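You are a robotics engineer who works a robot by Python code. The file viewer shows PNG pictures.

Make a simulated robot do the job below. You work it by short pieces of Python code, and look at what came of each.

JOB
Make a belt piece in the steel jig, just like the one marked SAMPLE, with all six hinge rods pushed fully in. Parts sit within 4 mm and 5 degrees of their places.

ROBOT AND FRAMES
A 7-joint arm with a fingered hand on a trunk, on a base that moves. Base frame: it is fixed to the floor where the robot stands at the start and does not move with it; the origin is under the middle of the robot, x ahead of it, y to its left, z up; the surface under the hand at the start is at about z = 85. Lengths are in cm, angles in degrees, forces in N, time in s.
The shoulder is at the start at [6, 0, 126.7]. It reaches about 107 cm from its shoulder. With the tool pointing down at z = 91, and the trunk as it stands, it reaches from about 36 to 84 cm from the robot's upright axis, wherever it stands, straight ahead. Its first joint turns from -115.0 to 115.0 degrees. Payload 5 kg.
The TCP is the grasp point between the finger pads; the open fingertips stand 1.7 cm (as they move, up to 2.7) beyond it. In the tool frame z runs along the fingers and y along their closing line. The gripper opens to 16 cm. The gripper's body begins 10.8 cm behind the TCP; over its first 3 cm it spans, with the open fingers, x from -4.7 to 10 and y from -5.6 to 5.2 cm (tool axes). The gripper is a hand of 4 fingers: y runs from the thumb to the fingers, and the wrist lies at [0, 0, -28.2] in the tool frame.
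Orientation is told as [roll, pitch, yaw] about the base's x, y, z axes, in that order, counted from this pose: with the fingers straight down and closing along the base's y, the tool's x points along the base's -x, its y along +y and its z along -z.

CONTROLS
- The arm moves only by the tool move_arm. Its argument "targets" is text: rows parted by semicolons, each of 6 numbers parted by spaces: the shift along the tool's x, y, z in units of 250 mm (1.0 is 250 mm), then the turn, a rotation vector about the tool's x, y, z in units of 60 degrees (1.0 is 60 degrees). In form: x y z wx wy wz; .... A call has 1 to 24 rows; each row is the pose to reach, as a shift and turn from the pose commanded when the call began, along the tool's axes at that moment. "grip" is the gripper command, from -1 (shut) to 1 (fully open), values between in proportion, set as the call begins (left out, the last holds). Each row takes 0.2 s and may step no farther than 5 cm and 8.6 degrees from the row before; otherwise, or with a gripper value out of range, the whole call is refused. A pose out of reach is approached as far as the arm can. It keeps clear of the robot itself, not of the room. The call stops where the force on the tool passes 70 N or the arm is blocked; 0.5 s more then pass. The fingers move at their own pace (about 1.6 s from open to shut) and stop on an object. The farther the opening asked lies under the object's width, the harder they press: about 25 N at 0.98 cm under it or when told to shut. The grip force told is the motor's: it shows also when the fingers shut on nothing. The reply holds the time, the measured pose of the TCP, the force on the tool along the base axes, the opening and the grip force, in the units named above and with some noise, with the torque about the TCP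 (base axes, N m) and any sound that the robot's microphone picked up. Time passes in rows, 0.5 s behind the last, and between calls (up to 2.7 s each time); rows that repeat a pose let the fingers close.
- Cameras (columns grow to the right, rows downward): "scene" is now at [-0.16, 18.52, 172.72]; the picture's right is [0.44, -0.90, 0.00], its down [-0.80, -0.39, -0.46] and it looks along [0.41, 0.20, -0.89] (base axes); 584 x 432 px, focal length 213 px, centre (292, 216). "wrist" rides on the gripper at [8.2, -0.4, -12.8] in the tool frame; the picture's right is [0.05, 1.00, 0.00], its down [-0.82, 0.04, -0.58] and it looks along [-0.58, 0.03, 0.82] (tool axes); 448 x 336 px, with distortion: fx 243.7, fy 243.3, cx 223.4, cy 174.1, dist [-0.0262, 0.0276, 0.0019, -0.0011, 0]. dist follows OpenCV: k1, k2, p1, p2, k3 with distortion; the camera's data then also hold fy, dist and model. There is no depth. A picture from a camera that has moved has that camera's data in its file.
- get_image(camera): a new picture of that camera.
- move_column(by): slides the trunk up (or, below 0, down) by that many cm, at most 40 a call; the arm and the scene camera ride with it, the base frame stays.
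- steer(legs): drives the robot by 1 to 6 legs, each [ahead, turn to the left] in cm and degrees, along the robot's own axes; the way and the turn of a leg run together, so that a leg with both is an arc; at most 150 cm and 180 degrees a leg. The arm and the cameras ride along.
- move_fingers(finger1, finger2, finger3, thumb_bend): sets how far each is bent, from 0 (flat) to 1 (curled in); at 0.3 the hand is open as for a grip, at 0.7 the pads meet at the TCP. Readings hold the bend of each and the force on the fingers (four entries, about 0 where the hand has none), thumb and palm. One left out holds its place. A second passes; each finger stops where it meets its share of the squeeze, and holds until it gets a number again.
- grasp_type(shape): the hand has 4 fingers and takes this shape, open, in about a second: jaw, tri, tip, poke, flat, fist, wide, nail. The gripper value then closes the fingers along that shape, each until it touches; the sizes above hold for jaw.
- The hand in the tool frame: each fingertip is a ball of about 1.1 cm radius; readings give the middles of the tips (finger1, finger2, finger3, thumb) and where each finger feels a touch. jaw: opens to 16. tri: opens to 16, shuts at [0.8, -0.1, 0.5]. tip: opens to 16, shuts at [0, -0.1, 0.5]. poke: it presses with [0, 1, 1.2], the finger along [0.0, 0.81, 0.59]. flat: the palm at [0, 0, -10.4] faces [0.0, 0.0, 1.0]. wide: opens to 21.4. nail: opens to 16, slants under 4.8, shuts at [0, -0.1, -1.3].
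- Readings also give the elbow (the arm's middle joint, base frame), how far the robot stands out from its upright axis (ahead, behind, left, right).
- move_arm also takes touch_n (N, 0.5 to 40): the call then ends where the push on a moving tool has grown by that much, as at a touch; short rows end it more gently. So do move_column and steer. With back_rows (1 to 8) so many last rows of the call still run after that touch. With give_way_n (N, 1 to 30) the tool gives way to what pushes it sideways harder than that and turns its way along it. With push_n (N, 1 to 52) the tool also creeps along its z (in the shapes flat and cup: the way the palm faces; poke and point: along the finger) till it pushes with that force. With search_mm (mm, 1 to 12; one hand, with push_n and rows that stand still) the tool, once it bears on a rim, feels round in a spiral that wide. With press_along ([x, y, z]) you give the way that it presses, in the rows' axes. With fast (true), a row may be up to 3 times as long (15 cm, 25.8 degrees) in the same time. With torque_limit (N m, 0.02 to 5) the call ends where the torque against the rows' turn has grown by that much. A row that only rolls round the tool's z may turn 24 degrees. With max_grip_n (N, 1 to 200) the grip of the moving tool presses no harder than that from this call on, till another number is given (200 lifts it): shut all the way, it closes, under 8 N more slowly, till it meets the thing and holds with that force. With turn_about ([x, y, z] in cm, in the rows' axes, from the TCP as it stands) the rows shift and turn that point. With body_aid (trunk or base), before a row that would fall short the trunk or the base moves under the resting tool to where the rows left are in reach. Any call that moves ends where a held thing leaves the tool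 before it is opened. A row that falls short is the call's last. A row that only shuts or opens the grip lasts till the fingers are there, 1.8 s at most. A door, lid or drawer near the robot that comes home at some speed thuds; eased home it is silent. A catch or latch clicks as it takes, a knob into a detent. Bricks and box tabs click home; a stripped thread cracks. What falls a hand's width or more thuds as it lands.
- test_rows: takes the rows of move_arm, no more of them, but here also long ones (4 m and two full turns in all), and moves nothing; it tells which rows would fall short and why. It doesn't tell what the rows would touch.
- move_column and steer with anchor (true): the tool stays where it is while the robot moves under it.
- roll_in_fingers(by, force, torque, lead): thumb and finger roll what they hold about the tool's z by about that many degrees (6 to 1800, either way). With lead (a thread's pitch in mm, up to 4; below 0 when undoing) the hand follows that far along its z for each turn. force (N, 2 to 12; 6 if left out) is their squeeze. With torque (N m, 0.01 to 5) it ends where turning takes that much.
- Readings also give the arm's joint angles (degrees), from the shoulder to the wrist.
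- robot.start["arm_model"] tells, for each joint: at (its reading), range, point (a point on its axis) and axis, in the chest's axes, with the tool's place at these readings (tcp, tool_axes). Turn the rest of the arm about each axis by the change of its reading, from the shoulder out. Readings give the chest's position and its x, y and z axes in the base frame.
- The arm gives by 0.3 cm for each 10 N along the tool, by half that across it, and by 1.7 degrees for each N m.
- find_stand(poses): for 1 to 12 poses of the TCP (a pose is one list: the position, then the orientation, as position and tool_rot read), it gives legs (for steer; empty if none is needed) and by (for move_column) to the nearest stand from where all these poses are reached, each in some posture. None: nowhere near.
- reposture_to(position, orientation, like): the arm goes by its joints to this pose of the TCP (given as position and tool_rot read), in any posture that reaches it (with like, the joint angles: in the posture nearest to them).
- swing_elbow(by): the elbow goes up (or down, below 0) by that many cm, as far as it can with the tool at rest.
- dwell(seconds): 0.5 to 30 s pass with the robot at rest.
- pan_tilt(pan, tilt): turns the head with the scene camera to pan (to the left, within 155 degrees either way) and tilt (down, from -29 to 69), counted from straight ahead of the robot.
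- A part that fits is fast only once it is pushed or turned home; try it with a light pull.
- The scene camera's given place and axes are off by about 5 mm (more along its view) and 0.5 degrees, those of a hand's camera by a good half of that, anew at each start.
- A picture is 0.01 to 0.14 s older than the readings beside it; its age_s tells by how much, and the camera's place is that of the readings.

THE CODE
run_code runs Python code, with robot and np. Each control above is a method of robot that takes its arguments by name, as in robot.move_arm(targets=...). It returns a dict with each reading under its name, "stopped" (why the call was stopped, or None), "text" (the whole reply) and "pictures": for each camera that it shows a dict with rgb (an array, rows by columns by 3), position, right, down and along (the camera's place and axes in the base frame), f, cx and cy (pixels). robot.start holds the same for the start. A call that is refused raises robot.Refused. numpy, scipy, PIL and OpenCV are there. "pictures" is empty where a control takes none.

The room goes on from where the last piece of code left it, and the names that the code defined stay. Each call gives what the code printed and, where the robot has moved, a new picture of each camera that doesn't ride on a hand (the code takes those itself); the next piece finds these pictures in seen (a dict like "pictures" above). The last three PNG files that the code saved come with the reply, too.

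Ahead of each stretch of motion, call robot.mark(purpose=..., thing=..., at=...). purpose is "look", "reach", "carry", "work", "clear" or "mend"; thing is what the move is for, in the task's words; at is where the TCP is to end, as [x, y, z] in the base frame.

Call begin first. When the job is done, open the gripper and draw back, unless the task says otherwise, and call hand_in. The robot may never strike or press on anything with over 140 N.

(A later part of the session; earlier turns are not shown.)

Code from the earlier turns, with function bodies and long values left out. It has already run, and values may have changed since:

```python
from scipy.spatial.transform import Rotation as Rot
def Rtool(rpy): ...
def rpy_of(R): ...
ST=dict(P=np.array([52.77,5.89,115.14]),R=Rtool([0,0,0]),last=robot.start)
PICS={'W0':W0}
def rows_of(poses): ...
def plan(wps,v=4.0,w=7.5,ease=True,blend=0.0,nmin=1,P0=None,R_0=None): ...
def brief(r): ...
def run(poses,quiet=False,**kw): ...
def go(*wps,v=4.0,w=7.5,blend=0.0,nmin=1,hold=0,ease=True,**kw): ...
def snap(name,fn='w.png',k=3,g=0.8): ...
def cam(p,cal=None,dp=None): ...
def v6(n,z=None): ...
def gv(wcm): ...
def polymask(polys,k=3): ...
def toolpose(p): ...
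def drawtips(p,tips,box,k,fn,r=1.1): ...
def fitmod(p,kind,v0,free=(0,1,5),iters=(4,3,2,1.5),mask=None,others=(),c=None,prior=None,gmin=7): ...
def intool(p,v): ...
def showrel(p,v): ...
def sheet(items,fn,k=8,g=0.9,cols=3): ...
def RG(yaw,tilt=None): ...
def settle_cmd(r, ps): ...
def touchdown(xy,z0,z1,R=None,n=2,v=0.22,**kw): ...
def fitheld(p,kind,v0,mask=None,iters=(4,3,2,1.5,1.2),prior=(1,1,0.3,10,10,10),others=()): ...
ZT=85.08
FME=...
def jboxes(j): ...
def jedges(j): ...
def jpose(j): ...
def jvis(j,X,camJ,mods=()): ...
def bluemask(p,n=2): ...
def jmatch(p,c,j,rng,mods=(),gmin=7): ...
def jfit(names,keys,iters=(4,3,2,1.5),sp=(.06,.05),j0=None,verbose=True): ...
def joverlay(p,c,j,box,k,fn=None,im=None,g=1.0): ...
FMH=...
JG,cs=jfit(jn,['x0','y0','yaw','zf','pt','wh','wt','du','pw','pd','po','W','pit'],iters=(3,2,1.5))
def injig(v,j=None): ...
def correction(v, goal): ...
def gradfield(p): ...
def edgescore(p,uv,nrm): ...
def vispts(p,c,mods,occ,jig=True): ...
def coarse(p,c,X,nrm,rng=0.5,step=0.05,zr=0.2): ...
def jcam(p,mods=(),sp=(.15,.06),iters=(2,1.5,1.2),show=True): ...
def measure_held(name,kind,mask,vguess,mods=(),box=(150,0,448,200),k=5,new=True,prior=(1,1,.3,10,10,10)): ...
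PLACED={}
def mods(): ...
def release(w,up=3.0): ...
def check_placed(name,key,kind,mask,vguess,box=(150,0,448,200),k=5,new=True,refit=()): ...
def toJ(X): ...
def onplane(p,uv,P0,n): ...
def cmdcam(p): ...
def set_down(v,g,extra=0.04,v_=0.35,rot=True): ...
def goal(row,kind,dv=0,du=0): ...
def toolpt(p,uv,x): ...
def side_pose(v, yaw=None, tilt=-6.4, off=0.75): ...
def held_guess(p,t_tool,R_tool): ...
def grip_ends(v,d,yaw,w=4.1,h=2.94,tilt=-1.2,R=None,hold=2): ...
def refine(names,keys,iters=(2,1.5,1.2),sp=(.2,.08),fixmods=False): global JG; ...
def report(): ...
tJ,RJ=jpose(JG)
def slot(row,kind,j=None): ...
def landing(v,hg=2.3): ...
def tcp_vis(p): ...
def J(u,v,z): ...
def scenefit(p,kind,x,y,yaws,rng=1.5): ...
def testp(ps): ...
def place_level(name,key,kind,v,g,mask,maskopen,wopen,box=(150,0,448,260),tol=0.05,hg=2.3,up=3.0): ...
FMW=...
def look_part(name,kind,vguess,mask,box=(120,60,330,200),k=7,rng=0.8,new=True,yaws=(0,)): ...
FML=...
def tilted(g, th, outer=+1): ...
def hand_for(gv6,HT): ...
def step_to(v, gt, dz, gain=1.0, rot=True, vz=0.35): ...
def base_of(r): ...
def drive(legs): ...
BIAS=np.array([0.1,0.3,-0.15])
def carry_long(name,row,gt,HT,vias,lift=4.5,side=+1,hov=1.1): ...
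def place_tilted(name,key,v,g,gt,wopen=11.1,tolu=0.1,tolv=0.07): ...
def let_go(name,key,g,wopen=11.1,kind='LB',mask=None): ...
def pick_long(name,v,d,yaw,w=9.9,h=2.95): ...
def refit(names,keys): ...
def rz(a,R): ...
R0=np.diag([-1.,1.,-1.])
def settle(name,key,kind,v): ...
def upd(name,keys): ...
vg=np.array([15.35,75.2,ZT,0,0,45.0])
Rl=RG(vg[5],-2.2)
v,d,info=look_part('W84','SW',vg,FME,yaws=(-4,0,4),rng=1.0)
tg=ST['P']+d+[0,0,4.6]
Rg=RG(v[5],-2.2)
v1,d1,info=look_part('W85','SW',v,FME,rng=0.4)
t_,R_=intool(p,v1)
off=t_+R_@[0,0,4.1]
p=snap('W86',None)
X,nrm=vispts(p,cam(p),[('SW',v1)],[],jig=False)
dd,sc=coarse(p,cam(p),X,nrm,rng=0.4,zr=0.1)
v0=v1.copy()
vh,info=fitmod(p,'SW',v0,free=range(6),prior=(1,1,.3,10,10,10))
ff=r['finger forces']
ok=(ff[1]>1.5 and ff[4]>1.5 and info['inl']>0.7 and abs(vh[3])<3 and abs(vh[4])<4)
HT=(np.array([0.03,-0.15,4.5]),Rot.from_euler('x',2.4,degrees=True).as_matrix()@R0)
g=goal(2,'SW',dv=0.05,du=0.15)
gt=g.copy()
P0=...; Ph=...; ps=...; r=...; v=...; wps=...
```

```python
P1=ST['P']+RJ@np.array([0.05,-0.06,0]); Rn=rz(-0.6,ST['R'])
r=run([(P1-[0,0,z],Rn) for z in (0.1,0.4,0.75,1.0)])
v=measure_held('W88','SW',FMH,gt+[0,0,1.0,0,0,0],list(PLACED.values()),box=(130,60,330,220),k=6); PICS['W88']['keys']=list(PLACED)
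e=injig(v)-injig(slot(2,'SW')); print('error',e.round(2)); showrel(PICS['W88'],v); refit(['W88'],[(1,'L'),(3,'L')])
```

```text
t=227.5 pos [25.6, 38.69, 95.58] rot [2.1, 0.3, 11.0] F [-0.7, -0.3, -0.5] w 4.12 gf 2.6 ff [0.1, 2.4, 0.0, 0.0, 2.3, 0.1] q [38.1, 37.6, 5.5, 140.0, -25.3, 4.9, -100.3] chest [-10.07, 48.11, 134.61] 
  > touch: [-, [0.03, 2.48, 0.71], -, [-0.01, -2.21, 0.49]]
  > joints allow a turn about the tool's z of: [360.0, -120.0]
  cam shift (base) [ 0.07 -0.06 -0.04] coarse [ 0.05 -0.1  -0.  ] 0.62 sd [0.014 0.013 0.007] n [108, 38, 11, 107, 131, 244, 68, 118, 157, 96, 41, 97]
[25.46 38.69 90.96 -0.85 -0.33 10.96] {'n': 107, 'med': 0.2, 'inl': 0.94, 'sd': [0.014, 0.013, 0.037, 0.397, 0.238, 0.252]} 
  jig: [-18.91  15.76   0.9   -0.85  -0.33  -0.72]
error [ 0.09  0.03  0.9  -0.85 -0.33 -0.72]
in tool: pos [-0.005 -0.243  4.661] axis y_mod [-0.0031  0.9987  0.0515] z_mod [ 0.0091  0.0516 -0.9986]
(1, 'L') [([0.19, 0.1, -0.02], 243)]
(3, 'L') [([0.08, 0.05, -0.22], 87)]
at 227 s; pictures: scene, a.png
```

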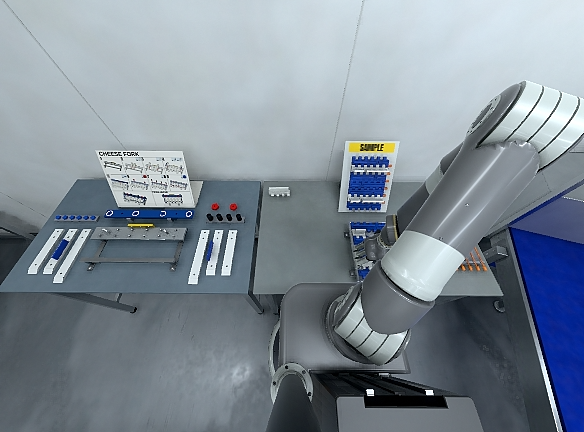

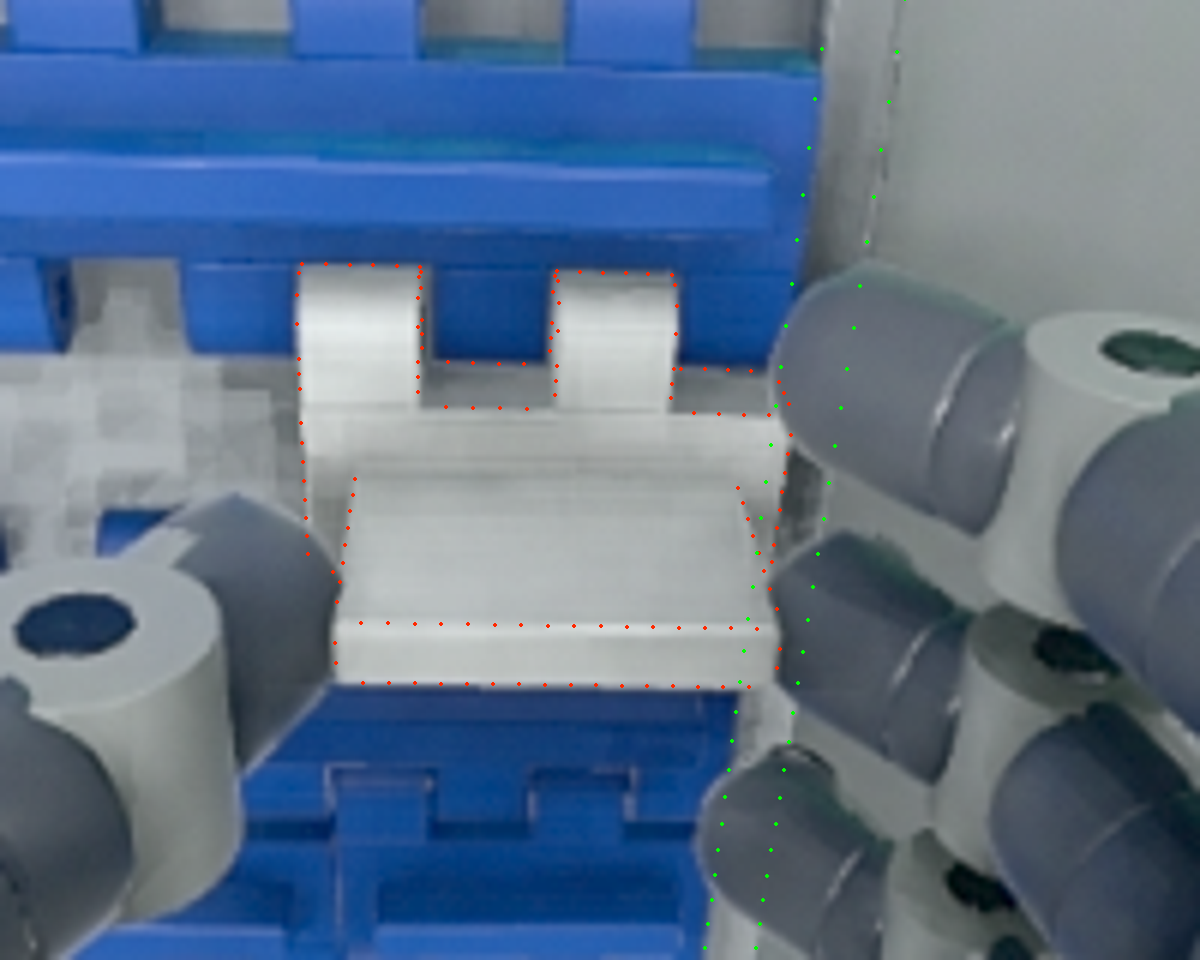

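```python
P0=ST['P'].copy(); Rn=rz(0.3,ST['R'])
r=run([(P0+RJ@np.array([0.03,0.0,-z]),Rn) for z in (0.25,0.6,0.83)])
v=measure_held('W89','SW',FMH,g+[0,0,0.05,0,0,0],list(PLACED.values()),box=(130,60,330,220),k=6); PICS['W89']['keys']=list(PLACED)
e=injig(v)-injig(slot(2,'SW')); print('error',e.round(2)); refit(['W89'],[(1,'L'),(3,'L')])
if e[2]<0.2 and abs(e[4])<3:
    robot.mark(purpose='clear',thing='short white module in row 2',at=(ST['P']+[0,0,3]).round(1).tolist())
    r=robot.move_fingers(finger1=0.55,finger2=0.55,finger3=0.55); ST['last']=r; brief(r)
    v=measure_held('W90','SW',FMH,g,list(PLACED.values()),box=(130,60,330,220),k=6); print((injig(v)-injig(slot(2,'SW'))).round(2)); refit(['W90'],[(1,'L'),(3,'L')])
```

```text
t=228.5 pos [25.82, 38.68, 94.73] rot [2.2, 0.3, 11.6] F [0.2, -1.0, 0.5] w 4.09 gf 2.3 ff [0.0, 2.6, 0.0, 0.0, 2.6, 0.0] q [37.2, 39.2, 4.6, 139.5, -25.3, 3.6, -99.9] chest [-10.09, 48.11, 134.61] 
  > touch: [-, [-0.03, 2.49, 0.7], -, [0.02, -2.25, 0.52]]
  > joints allow a turn about the tool's z of: [360.0, -120.0]
  cam shift (base) [ 0.05 -0.09  0.16] coarse [ 0.05 -0.15  0.2 ] 0.62 sd [0.013 0.012 0.007] n [106, 26, 11, 97, 116, 243, 86, 109, 145, 97, 48, 95]
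[25.52 38.73 90.16 -0.11 -0.89 11.63] {'n': 86, 'med': 0.25, 'inl': 0.9, 'sd': [0.023, 0.015, 0.04, 0.399, 0.34, 0.335]} 
  jig: [-18.85  15.79   0.11  -0.11  -0.89  -0.05]
error [ 0.15  0.06  0.11 -0.11 -0.89 -0.05]
(1, 'L') [([0.19, 0.1, 0.01], 241)]
(3, 'L') [([0.13, 0.05, -0.48], 85)]
t=229.4 pos [25.84, 38.65, 94.74] rot [2.2, 0.3, 11.6] F [-0.5, -0.6, -0.2] w 6.45 gf 0.0 ff [0.0, 0.1, 0.0, 0.0, 0.7, 0.0] q [37.1, 39.2, 4.5, 139.5, -25.3, 3.5, -99.9] chest [-10.09, 48.1, 134.61] 
  > mean force: [-0.17, -0.45, 0.22]
  > touch: [-, -, -, [-0.04, -2.18, 0.51]]
  cam shift (base) [ 0.03 -0.09  0.13] coarse [ 0.05 -0.15  0.1 ] 0.6 sd [0.013 0.012 0.007] n [96, 27, 11, 97, 115, 248, 81, 107, 144, 99, 47, 96]
[25.57 38.77 90.14 -0.3  -1.48 11.37] {'n': 82, 'med': 0.25, 'inl': 0.89, 'sd': [0.025, 0.016, 0.042, 0.41, 0.361, 0.326]} 
  jig: [-18.79  15.82   0.09  -0.3   -1.48  -0.31]
[ 0.21  0.09  0.09 -0.3  -1.48 -0.31]
(1, 'L') [([0.19, 0.1, -0.02], 248)]
(3, 'L') [([0.15, 0.05, -0.36], 86)]
at 229 s; pictures: scene, a.png
```

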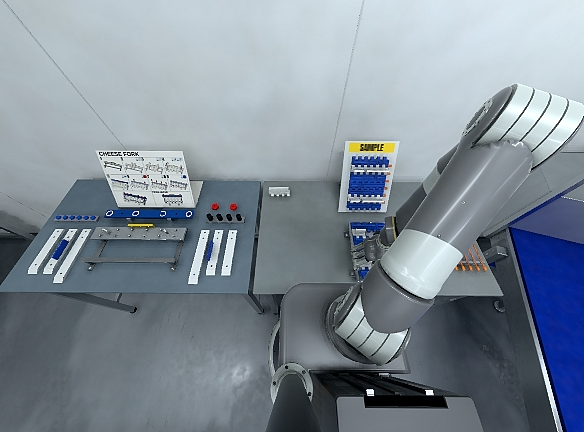

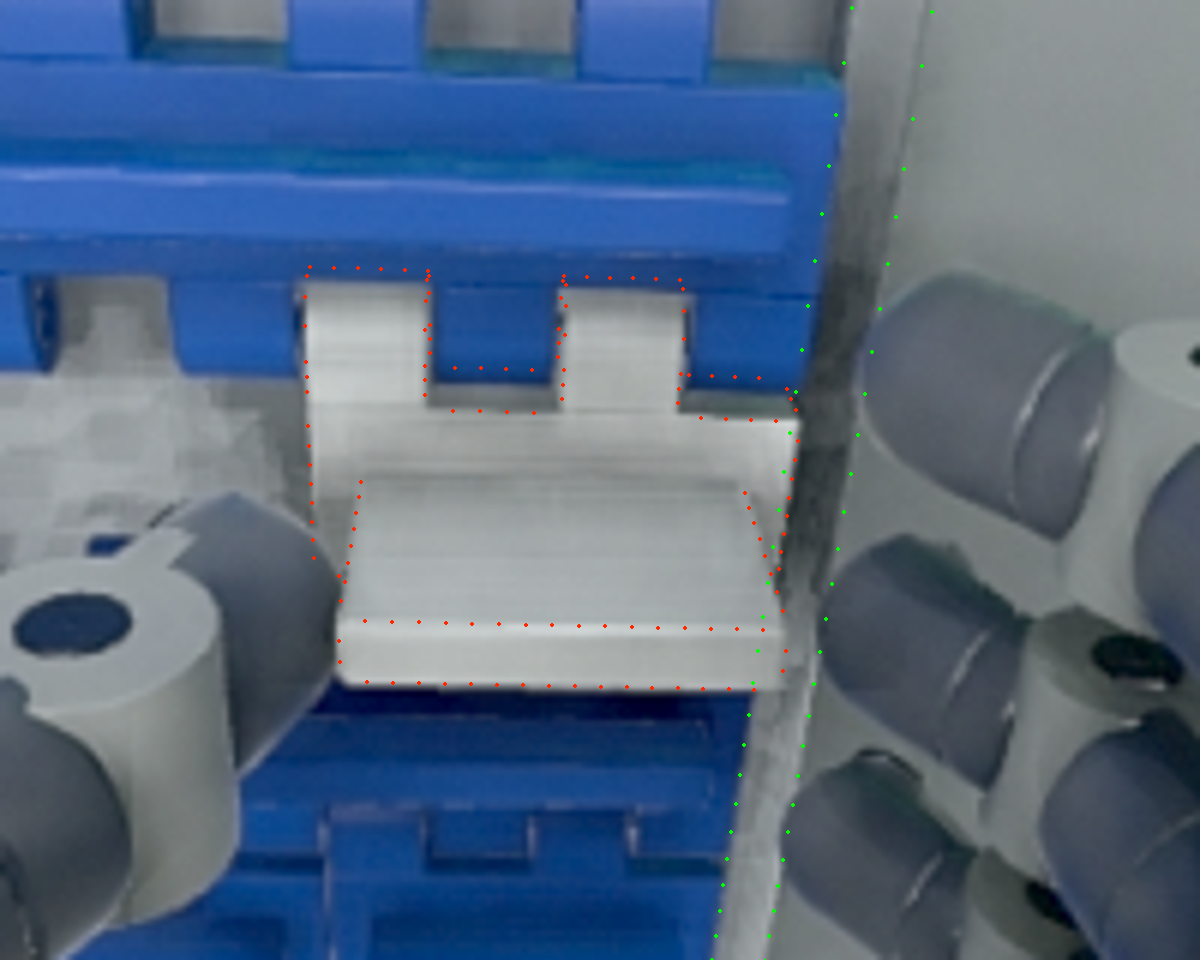

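```python
settle('W90',(2,'S'),'SW',v); upd('W90',[(1,'L'),(3,'L'),(1,'S'),(3,'S')])
def RGP(yaw,tilt,pitch): return Rtool([0,0,yaw])@Rot.from_euler('x',tilt,degrees=True).as_matrix()@Rot.from_euler('y',-pitch,degrees=True).as_matrix()
vg=np.array([61.0,86.0,ZT,0,0,14.8]); Ph=np.r_[vg[:2],ZT+8.0]+[-0.3,0.1,0]; Rl=RGP(vg[5],-0.7,8); print(Rl[:,2]); P0=ST['P'].copy()
wps=[(P0+[0,0,3.4],None),(P0+RJ@np.array([3,6,4.6]),RGP(12.5,-2,1)),(Ph+[-3.5,-4,1.8],Rl),(Ph,Rl)]
ps=[(P0,ST['R']),(P0+[0,0,0.2],ST['R'])]+plan(wps,v=4.0,w=7,blend=0.7); print(len(ps)); tx=robot.test_rows(targets=rows_of(ps[:24]))['text']; print(tx.split('\n')[0])
if tx.startswith('every'):
    robot.mark(purpose='reach',thing='long white module',at=(Ph-[0,0,2.7]).round(1).tolist())
    r=run(ps,grip=gv(11.8))
    v,d,info=look_part('W91','LW',vg,FMW,yaws=(-4,-2,0,2,4),rng=1.2)
```

```text
(2, 'S') [ 0.18  0.1   0.    0.    0.   -0.29] {'n': 85, 'med': 0.2, 'inl': 0.79, 'sd': [0.007, 0.007, 0.232]}
[ 0.1314654   0.04724791 -0.99019416]
20
every row is in reach
t=235.5 pos [60.6, 86.03, 93.18] rot [0.8, -7.6, 14.8] F [-0.3, 0.5, -0.7] w 11.48 gf 0.0 ff [0.0, 0.1, 0.0, 0.0, 0.0, 0.0] q [-16.2, 71.6, 4.2, 58.0, -20.9, 50.1, -83.7] chest [-10.08, 48.13, 134.6] 
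  > joints allow a turn about the tool's z of: [300.0, -100.0]
[60.71 86.38 85.05  0.    0.   14.04] {'n': 213, 'med': 0.2, 'inl': 0.88, 'sd': [0.009, 0.005, 0.014, 0.073]} rel [ 0.21  0.27 -8.09]
at 236 s; pictures: scene, a.png
```

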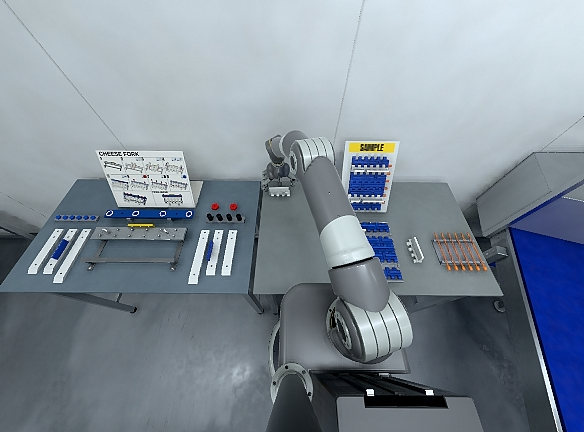

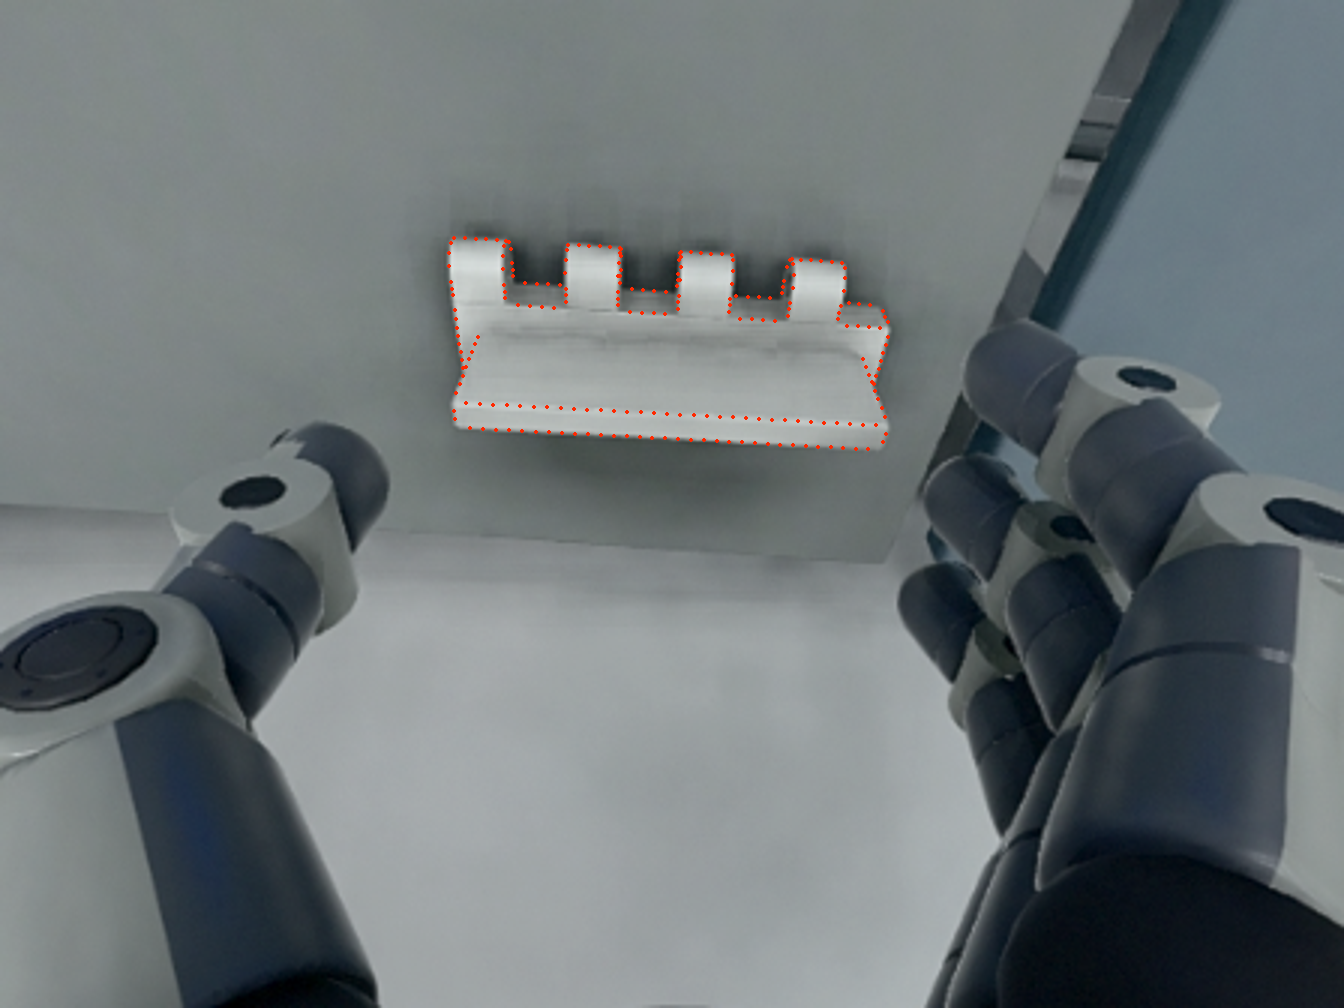

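```python
Rg=RGP(v[5],-0.7,8); tg=ST['P']+d+[0,0,4.78]-Rg[:,2]*0.62
robot.mark(purpose='reach',thing='long white module',at=tg.round(1).tolist())
r=go((tg+[0,0,1.6],Rg),(tg,Rg),v=0.9,w=4)
v1,d1,info=look_part('W92','LW',v,FMW,rng=0.4); p=PICS['W92']; showrel(p,v1)
t_,R_=intool(p,v1); off=t_+R_@[0,0,4.78]; print('flight at grip height, tool frame',off.round(2),r['fingertips'])
```

```text
t=236.8 pos [60.67, 86.27, 90.37] rot [0.6, -7.6, 13.9] F [0.7, 0.6, 0.2] w 11.48 gf 0.1 ff [0.0, 0.0, 0.0, 0.0, 0.0, 0.1] q [-16.6, 75.4, 4.0, 54.7, -20.8, 49.7, -82.7] chest [-10.07, 48.13, 134.6] 
  > joints allow a turn about the tool's z of: [290.0, -100.0]
[60.81 86.37 85.03  0.    0.   13.8 ] {'n': 216, 'med': 0.19, 'inl': 0.89, 'sd': [0.007, 0.004, 0.01, 0.063]} rel [ 0.04  0.09 -5.31]
in tool: pos [0.651 0.012 5.273] axis y_mod [-0.0018  0.9999  0.012 ] z_mod [-0.1341  0.0116 -0.9909]
flight at grip height, tool frame [0.01 0.07 0.54] [[3.03, 6.86, 0.63], [0.05, 6.93, 0.73], [-3.03, 6.92, 0.63], [-0.08, -7.22, 0.35]]
at 237 s; pictures: scene, a.png
```

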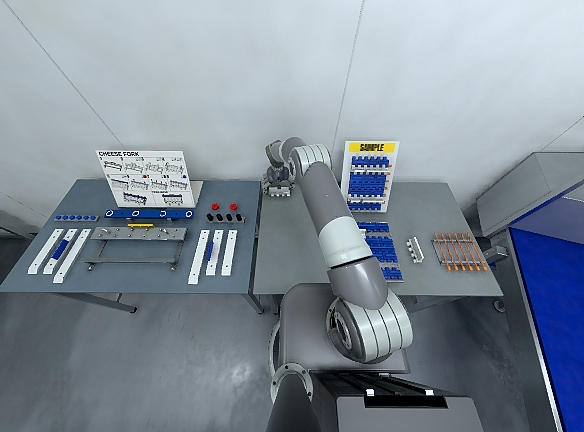

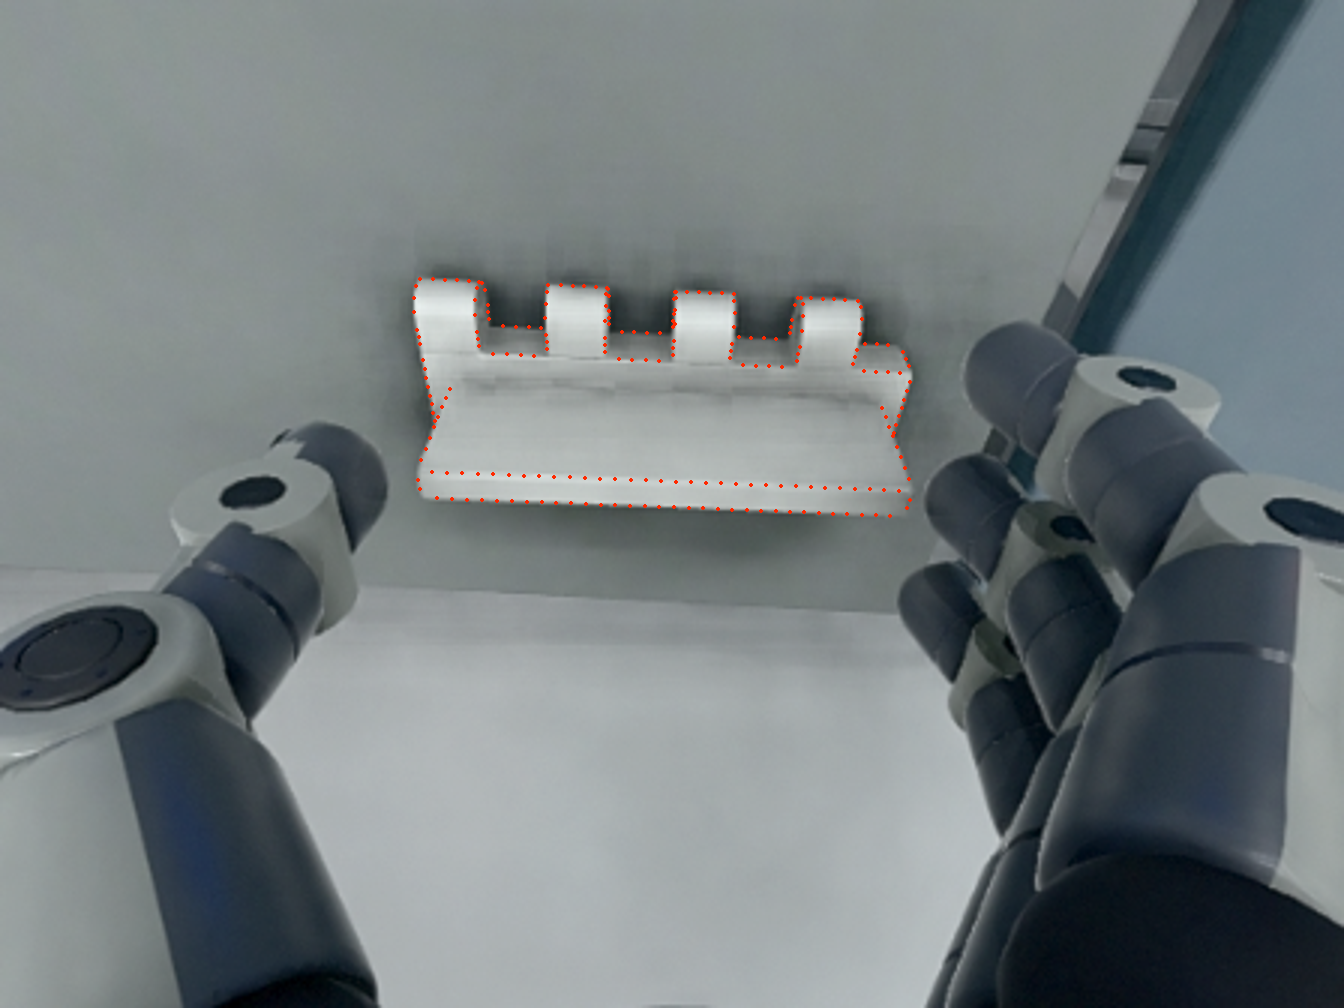

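```python
r=run([(ST['P'],ST['R'])]*2,grip=gv(9.9),max_grip_n=12)
p=snap('W93',None); p['mask']=FML
X,nrm=vispts(p,cam(p),[('LW',v1)],[],jig=False); dd,sc=coarse(p,cam(p),X,nrm,rng=0.4,zr=0.1); v0=v1.copy(); v0[:3]+=dd
vh,info=fitmod(p,'LW',v0,free=range(6),prior=(1,1,.3,10,10,10)); print(vh.round(2),info); showrel(p,vh)
HT=intool(p,vh); HT=(HT[0]-[0,0.15,0],HT[1]); ff=r['finger forces']; ok=(ff[1]>1.5 and ff[4]>1.5 and info['inl']>0.7 and abs(vh[3])<3 and abs(vh[4])<4)
g=goal(6,'LW',dv=0.0,du=0.09); gt=tilted(g,5.5,-1); report()
if ok:
    hov=1.9
    Ph,Rh=hand_for(gt,HT); Ph=Ph+BIAS-[0,0.1,0]; P0=ST['P'].copy(); print(toJ(Ph),rpy_of(Rh))
    wps=[(P0+[-0.3,-0.1,3.0],None),(P0+[-6,-8,8],None),(J(-2,30,12.8),Rh),(Ph+RJ@np.array([0,3.0,7.0]),Rh),(Ph+RJ@np.array([0,-0.3,6.3]),Rh),(Ph+[0,0,3.4],Rh),(Ph+[0,0,hov],Rh)]
    ps=plan(wps,v=3.2,w=7,blend=0.6); print(len(ps)); tx=robot.test_rows(targets=rows_of(ps[:24]))['text']; print(tx.split('\n')[0])
    for P,R in ps[-9:]: print(toJ(P).round(1))
```

```text
t=238.1 pos [60.67, 86.28, 90.38] rot [0.6, -7.6, 13.9] F [0.2, -0.3, -0.5] w 9.85 gf 7.1 ff [0.1, 5.2, 0.0, 0.1, 5.2, 0.1] q [-16.6, 75.3, 4.0, 54.8, -20.8, 49.6, -82.7] chest [-10.08, 48.13, 134.6] 
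  > mean force: [-0.47, 0.02, 0.06]
  > touch: [-, [-0.06, 5.66, 0.57], -, [0.07, -5.15, 0.44]]
  > joints allow a turn about the tool's z of: [290.0, -100.0]
[60.78 86.49 85.08 -0.21 -0.81 13.81] {'n': 197, 'med': 0.18, 'inl': 0.92, 'sd': [0.009, 0.005, 0.016, 0.187, 0.171, 0.129]}
in tool: pos [0.648 0.142 5.234] axis y_mod [-0.0016  0.9999  0.0156] z_mod [-0.1208  0.0153 -0.9926]
  (1, 'L') du 0.19 dv 0.10 yaw -0.02
  (1, 'S') du 0.16 dv 0.04 yaw -0.21
  (2, 'S') du 0.18 dv 0.10 yaw -0.29
  (3, 'L') du 0.15 dv 0.05 yaw -0.36
  (3, 'S') du 0.03 dv -0.07 yaw 0.85
  (4, 'L') du 0.09 dv 0.04 yaw -0.30
  (4, 'S') du 0.06 dv 0.02 yaw -0.41
  (5, 'L') du 0.10 dv -0.07 yaw -0.06
  (5, 'S') du 0.04 dv -0.08 yaw 0.16
  (6, 'S') du 0.15 dv 0.03 yaw -0.25
  (7, 'L') du 0.11 dv 0.03 yaw -0.15
  (7, 'S') du 0.13 dv -0.01 yaw 0.22
[-3.5604462   6.30043585  5.66287251] [ 6.42307367 -6.91338182 11.10808348]
24
every row is in reach
[-2.5 23.9 12.8]
[-2.7 20.9 12.7]
[-2.9 17.8 12.7]
[-3.2 14.7 12.7]
[-3.4 11.7 12.7]
[-3.5  8.6 12.5]
[-3.6  6.4 11.3]
[-3.6  6.3  8.5]
[-3.6  6.3  7.6]
at 238 s; pictures: scene
```

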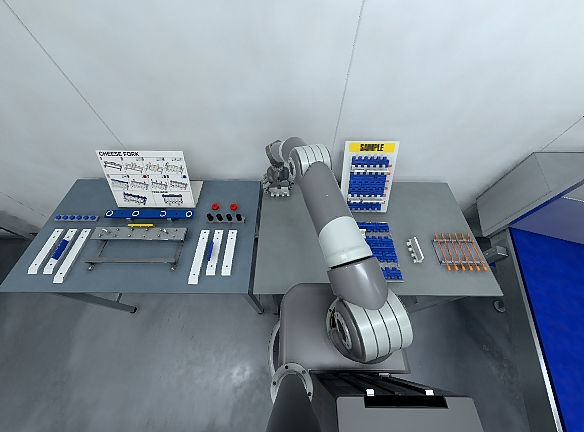

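```python
robot.mark(purpose='carry',thing='long white module to row 6 of the jig',at=Ph.round(1).tolist())
r=run(ps)
v=measure_held('W94','LW',FML,gt+[0,0,hov,0,0,0],list(PLACED.values()),box=(0,0,448,336),k=3); PICS['W94']['keys']=list(PLACED)
print('error',(injig(v)-injig(gt)).round(2)); showrel(PICS['W94'],v); refit(['W94'],[(5,'L'),(5,'S'),(7,'L'),(7,'S'),(4,'L')])
```

```text
t=244.0 pos [42.34, 32.56, 97.87] rot [6.0, -6.9, 11.4] F [-0.2, -0.3, -1.5] w 9.74 gf 0.6 ff [0.0, 1.9, 0.1, 0.0, 2.0, 0.0] q [53.0, 44.7, 19.2, 114.0, -18.5, 25.2, -124.4] chest [-10.09, 48.02, 134.58] 
  > touch: [-, [0.1, 5.41, 0.63], -, [0.03, -5.32, 0.37]]
  > joints allow a turn about the tool's z of: [360.0, -80.0]
  cam shift (base) [ 0.02 -0.16 -0.02] coarse [ 0.   -0.15 -0.  ] 0.57 sd [0.018 0.016 0.009] n [78, 26, 134, 0, 0, 0, 0, 23, 225, 78, 120, 40, 0]
[4.212e+01 3.297e+01 9.254e+01 5.210e+00 1.000e-02 1.186e+01] {'n': 189, 'med': 0.2, 'inl': 0.89, 'sd': [0.009, 0.005, 0.016, 0.197, 0.189, 0.128]} 
  jig: [-3.76  6.8   2.49  5.21  0.01  0.18]
error [-0.05  0.09  1.92 -0.29  0.01  0.18]
in tool: pos [ 0.646 -0.204  5.289] axis y_mod [-8.000e-04  9.999e-01  1.330e-02] z_mod [-0.1198  0.0131 -0.9927]
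(5, 'L') [([0.1, -0.06, -0.14], 231)]
(5, 'S') [([0.05, -0.08, 0.24], 133)]
(7, 'L') [([0.02, 0.02, -2.45], 20)]
(7, 'S') [([0.15, -0.03, 0.65], 29)]
(4, 'L') [([0.08, 0.03, -0.22], 118)]
at 244 s; pictures: scene, a.png
```

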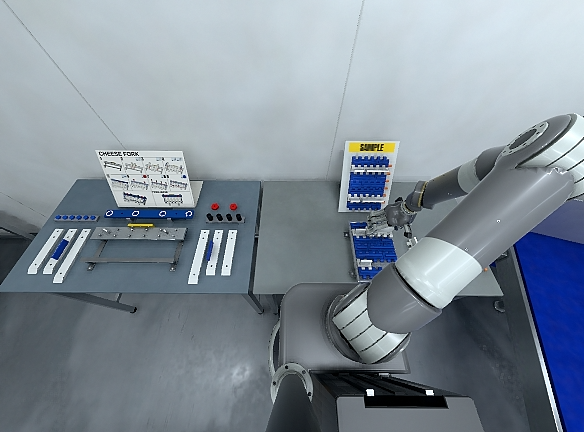

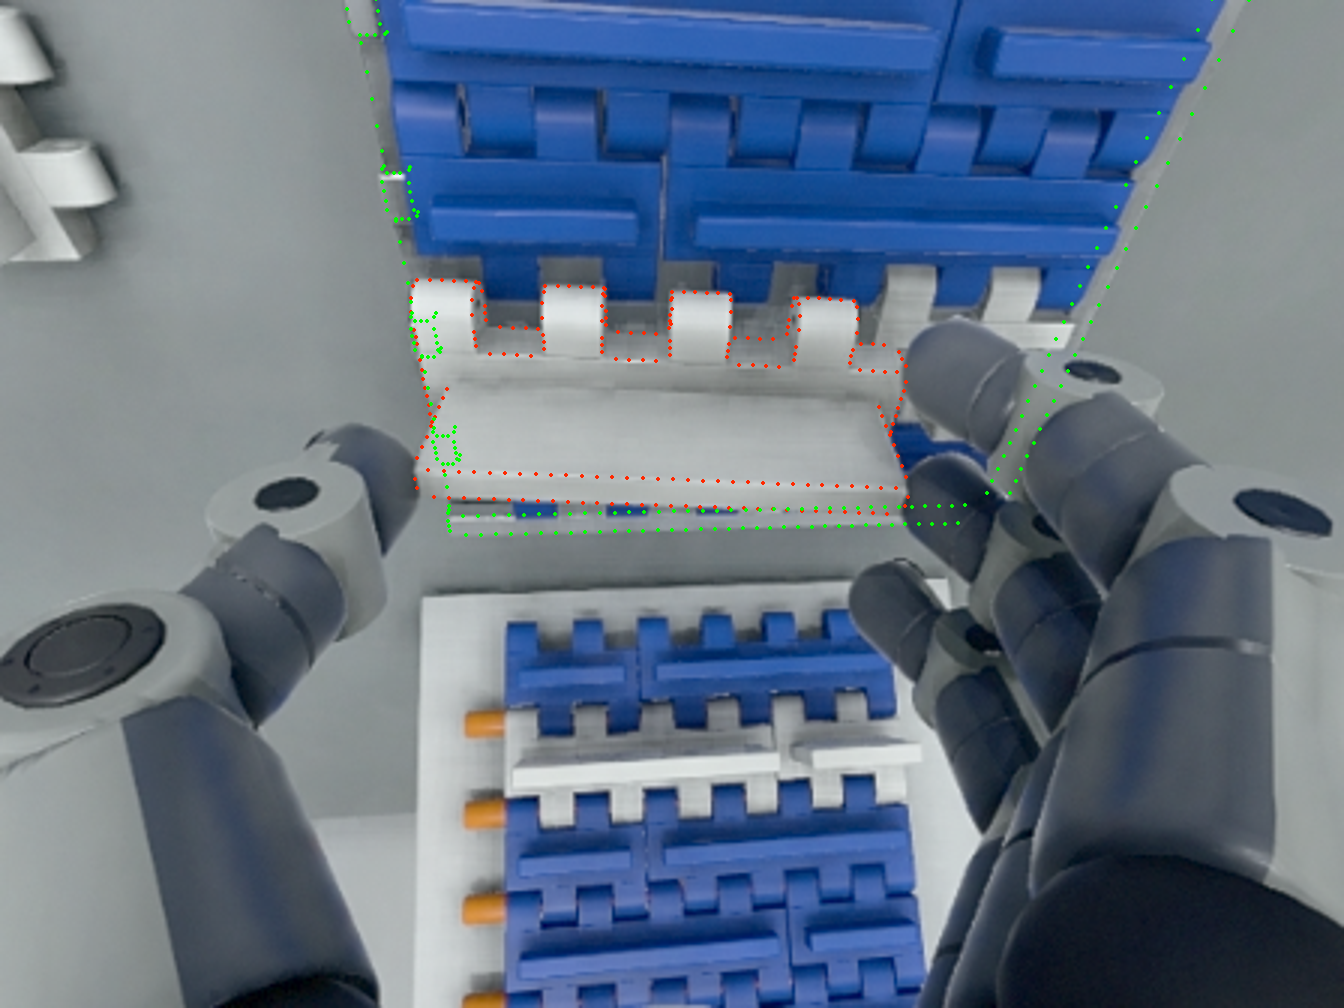

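```python
P1=ST['P']+RJ@np.array([0.04,-0.08,0])
r=run([(P1-[0,0,z],ST['R']) for z in (0.1,0.4,0.75,1.05,1.2)])
v=measure_held('W95','LW',FML,gt+[0,0,0.7,0,0,0],list(PLACED.values()),box=(100,40,340,200),k=5); PICS['W95']['keys']=list(PLACED)
print('error',(injig(v)-injig(gt)).round(2)); showrel(PICS['W95'],v); refit(['W95'],[(5,'L'),(5,'S'),(7,'S')])
```

```text
t=245.5 pos [42.46, 32.55, 96.69] rot [6.0, -6.9, 11.4] F [0.2, 0.4, -1.1] w 9.74 gf 0.2 ff [0.0, 2.0, 0.0, 0.0, 2.0, 0.0] q [52.6, 46.2, 18.7, 113.3, -18.7, 24.3, -124.0] chest [-10.1, 48.02, 134.58] 
  > touch: [-, [0.01, 5.4, 0.59], -, [-0.04, -5.36, 0.44]]
  > joints allow a turn about the tool's z of: [360.0, -80.0]
  cam shift (base) [ 0.04 -0.09  0.07] coarse [ 0.05 -0.05 -0.  ] 0.58 sd [0.017 0.015 0.008] n [90, 58, 121, 0, 0, 0, 0, 56, 201, 79, 123, 27, 0]
[4.222e+01 3.288e+01 9.143e+01 5.610e+00 9.000e-02 1.201e+01] {'n': 192, 'med': 0.2, 'inl': 0.91, 'sd': [0.009, 0.005, 0.015, 0.186, 0.176, 0.124]} 
  jig: [-3.68  6.68  1.38  5.61  0.09  0.33]
error [ 0.03 -0.02  0.81  0.11  0.09  0.33]
in tool: pos [ 0.611 -0.134  5.203] axis y_mod [1.0e-04 1.0e+00 5.6e-03] z_mod [-0.121   0.0056 -0.9926]
(5, 'L') [([0.1, -0.06, -0.13], 205)]
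(5, 'S') [([0.05, -0.09, -0.18], 121)]
(7, 'S') [([0.15, -0.0, 0.16], 57)]
at 245 s; pictures: scene, a.png
```

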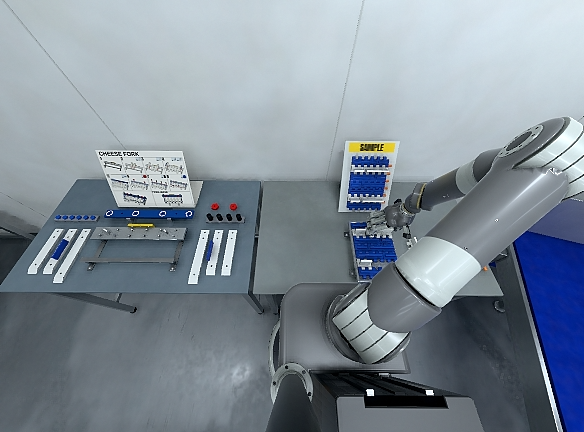

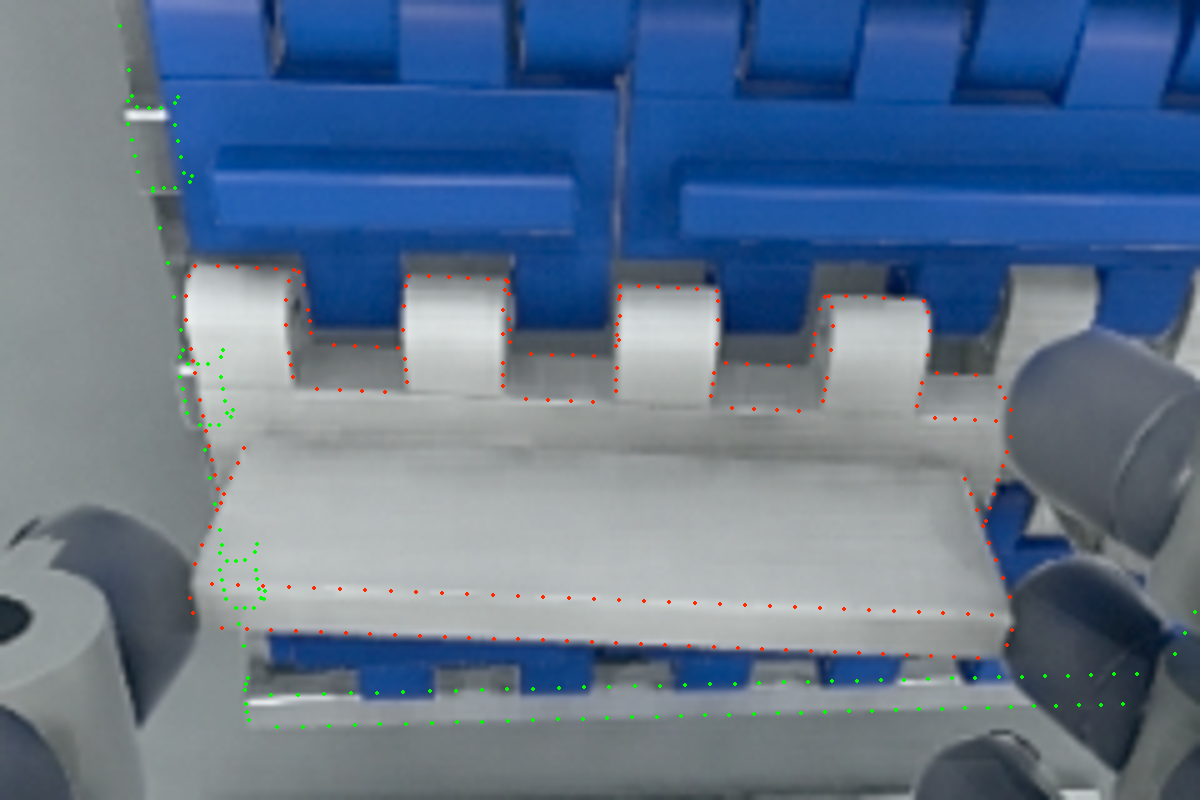

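```python
P1=ST['P']+RJ@np.array([0.0,0.025,0]); Rn=rz(-0.15,ST['R'])
r=run([(P1-[0,0,z],Rn) for z in (0.2,0.5,0.74)]); print(r['bend'],r['fingertips'])
v=measure_held('W96','LW',FML,gt+[0,0,0.08,0,0,0],list(PLACED.values()),box=(100,40,340,200),k=5); PICS['W96']['keys']=list(PLACED)
print('error',(injig(v)-injig(gt)).round(2)); showrel(PICS['W96'],v); refit(['W96'],[(5,'L'),(5,'S'),(7,'S')])
```

```text
t=246.3 pos [42.52, 32.46, 96.03] rot [6.0, -6.9, 11.5] F [0.2, 0.0, -1.1] w 9.74 gf 0.2 ff [0.0, 2.0, 0.0, 0.1, 1.9, 0.0] q [52.3, 47.2, 18.4, 112.9, -18.8, 23.6, -123.7] chest [-10.08, 48.02, 134.58] 
  > touch: [-, [0.0, 5.36, 0.6], -, [-0.05, -5.29, 0.45]]
  > joints allow a turn about the tool's z of: [360.0, -80.0]
[0.47, 0.44, 0.47, 0.45] [[3.01, 5.68, 0.56], [0.03, 6.3, 0.66], [-3.01, 5.74, 0.56], [-0.11, -6.49, 0.43]]
  cam shift (base) [ 0.04 -0.2  -0.04] coarse [ 0.05 -0.15 -0.1 ] 0.59 sd [0.016 0.014 0.007] n [92, 72, 115, 0, 0, 0, 0, 73, 197, 79, 123, 23, 0]
[42.24 32.9  90.66  5.48  1.4  11.98] {'n': 178, 'med': 0.17, 'inl': 0.84, 'sd': [0.01, 0.006, 0.016, 0.192, 0.203, 0.146]} 
  jig: [-3.65  6.7   0.6   5.48  1.4   0.29]
error [ 0.06 -0.01  0.03 -0.02  1.4   0.29]
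in tool: pos [ 0.716 -0.25   5.32 ] axis y_mod [-0.0032  0.9999  0.0095] z_mod [-0.1449  0.009  -0.9894]
(5, 'L') [([0.11, -0.07, -0.11], 198)]
(5, 'S') [([0.05, -0.08, 0.25], 110)]
(7, 'S') [([0.13, 0.0, 0.17], 71)]
at 246 s; pictures: scene, a.png
```

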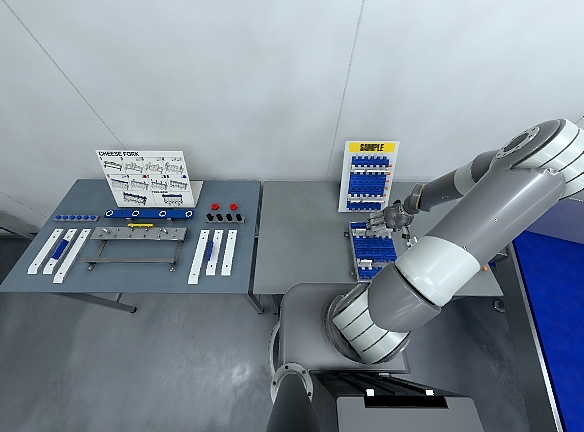

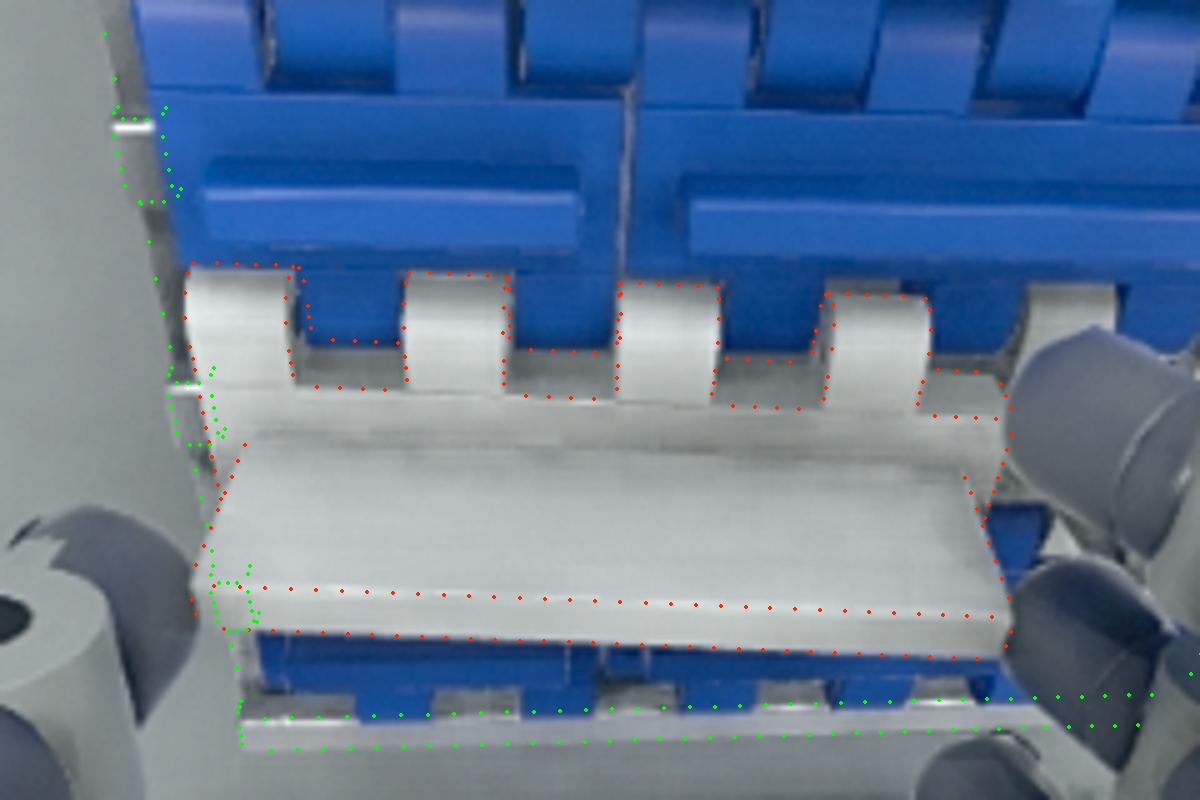

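```python
robot.mark(purpose='clear',thing='long white module in row 6',at=(ST['P']+[0,0,3]).round(1).tolist())
r=robot.move_fingers(finger2=0.423); ST['last']=r; brief(r); print(r['fingertips'])
v=measure_held('W97','LW',FML|FMW,goal(6,'LW',0.03,0.1),list(PLACED.values()),box=(100,40,340,200),k=5); print((injig(v)-injig(slot(6,'LW'))).round(2)); refit(['W97'],[(5,'L'),(5,'S'),(7,'S'),(6,'S')])
```

```text
t=247.2 pos [42.51, 32.44, 96.07] rot [6.0, -6.9, 11.4] F [-1.0, 0.5, -0.2] w 10.88 gf 0.1 ff [0.0, 0.1, 0.0, 0.0, 0.0, 0.1] q [52.3, 47.2, 18.4, 112.9, -18.8, 23.6, -123.7] chest [-10.09, 48.02, 134.58] 
  > mean force: [0.12, 0.1, -0.36]
[[3.01, 5.68, 0.56], [-0.01, 6.73, 0.62], [-3.01, 5.74, 0.56], [-0.11, -6.49, 0.43]]
  cam shift (base) [ 0.05 -0.2  -0.05] coarse [ 0.05 -0.15 -0.1 ] 0.59 sd [0.016 0.014 0.007] n [95, 79, 111, 0, 0, 0, 0, 91, 199, 80, 124, 21, 0]
[42.26 32.85 90.06  0.1  -0.35 12.1 ] {'n': 149, 'med': 0.12, 'inl': 0.87, 'sd': [0.014, 0.008, 0.016, 0.195, 0.244, 0.153]} 
  jig: [-3.64  6.64  0.01  0.1  -0.35  0.42]
[ 0.16 -0.09  0.01  0.1  -0.35  0.42]
(5, 'L') [([0.1, -0.06, -0.08], 203)]
(5, 'S') [([0.06, -0.07, 0.33], 115)]
(7, 'S') [([0.13, 0.0, -0.04], 80)]
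(6, 'S') [([0.19, 0.05, -0.11], 20)]
at 247 s; pictures: scene, a.png
```

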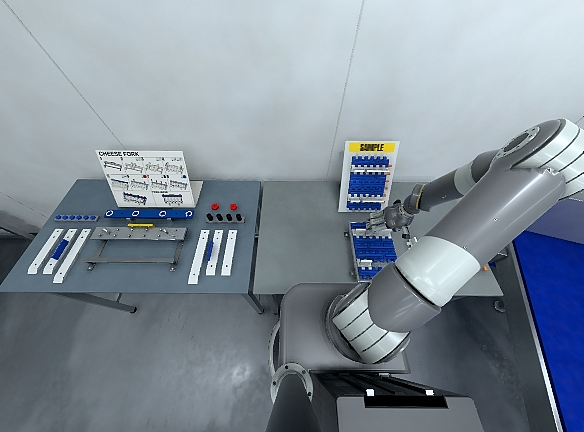

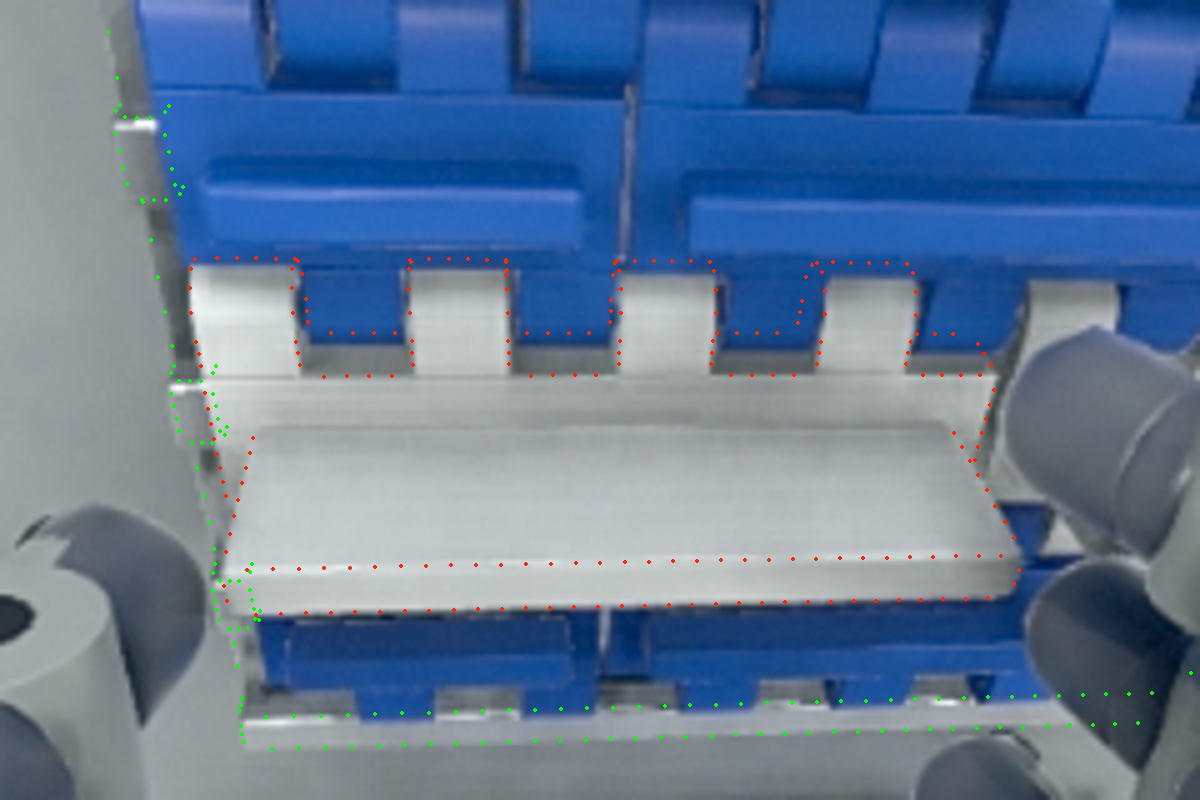

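```python
settle('W97',(6,'L'),'LW',v); upd('W97',[(5,'L'),(5,'S')])
vg=np.array([39.8,13.5,ZT,0,0,-74.6]); Ph=np.r_[vg[:2],ZT+8.0]+[0.05,0.05,0]; Rl=RG(vg[5],-0.7); P0=ST['P'].copy()
wps=[(P0+[0,0,2.6],None),(J(-7.5,-4,8.6),RG(-35,-2)),(Ph+[0,1,3.0],Rl),(Ph,Rl)]
ps=[(P0+[0,0,0.25],ST['R'])]+plan(wps,v=3.4,w=7.8,blend=0.6); print(len(ps)); tx=robot.test_rows(targets=rows_of(ps[:24]))['text']; print(tx.split('\n')[0])
if tx.startswith('every'):
    robot.mark(purpose='reach',thing='long white module',at=(Ph-[0,0,2.7]).round(1).tolist())
    r=run(ps)
    v,d,info=look_part('W98','LW',vg,FMW|FML,yaws=(-4,-2,0,2,4),rng=1.2)
```

```text
(6, 'L') [ 0.14 -0.09  0.    0.    0.    0.33] {'n': 149, 'med': 0.11, 'inl': 0.88, 'sd': [0.005, 0.004, 0.081]}
15
every row is in reach
t=250.7 pos [39.74, 13.46, 93.42] rot [0.3, -0.1, -74.5] F [0.2, -0.8, 0.2] w 10.95 gf 0.2 ff [0.0, 0.1, 0.0, 0.0, 0.0, 0.0] q [44.7, 55.0, -8.1, 95.7, 4.8, 34.9, -74.1] chest [-10.06, 48.02, 134.71] 
  > joints allow a turn about the tool's z of: [300.0, -140.0]
[ 39.84  13.79  85.11   0.     0.   -74.54] {'n': 230, 'med': 0.19, 'inl': 0.88, 'sd': [0.004, 0.008, 0.017, 0.066]} rel [-0.14  0.19 -8.37]
at 251 s; pictures: scene, a.png
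```

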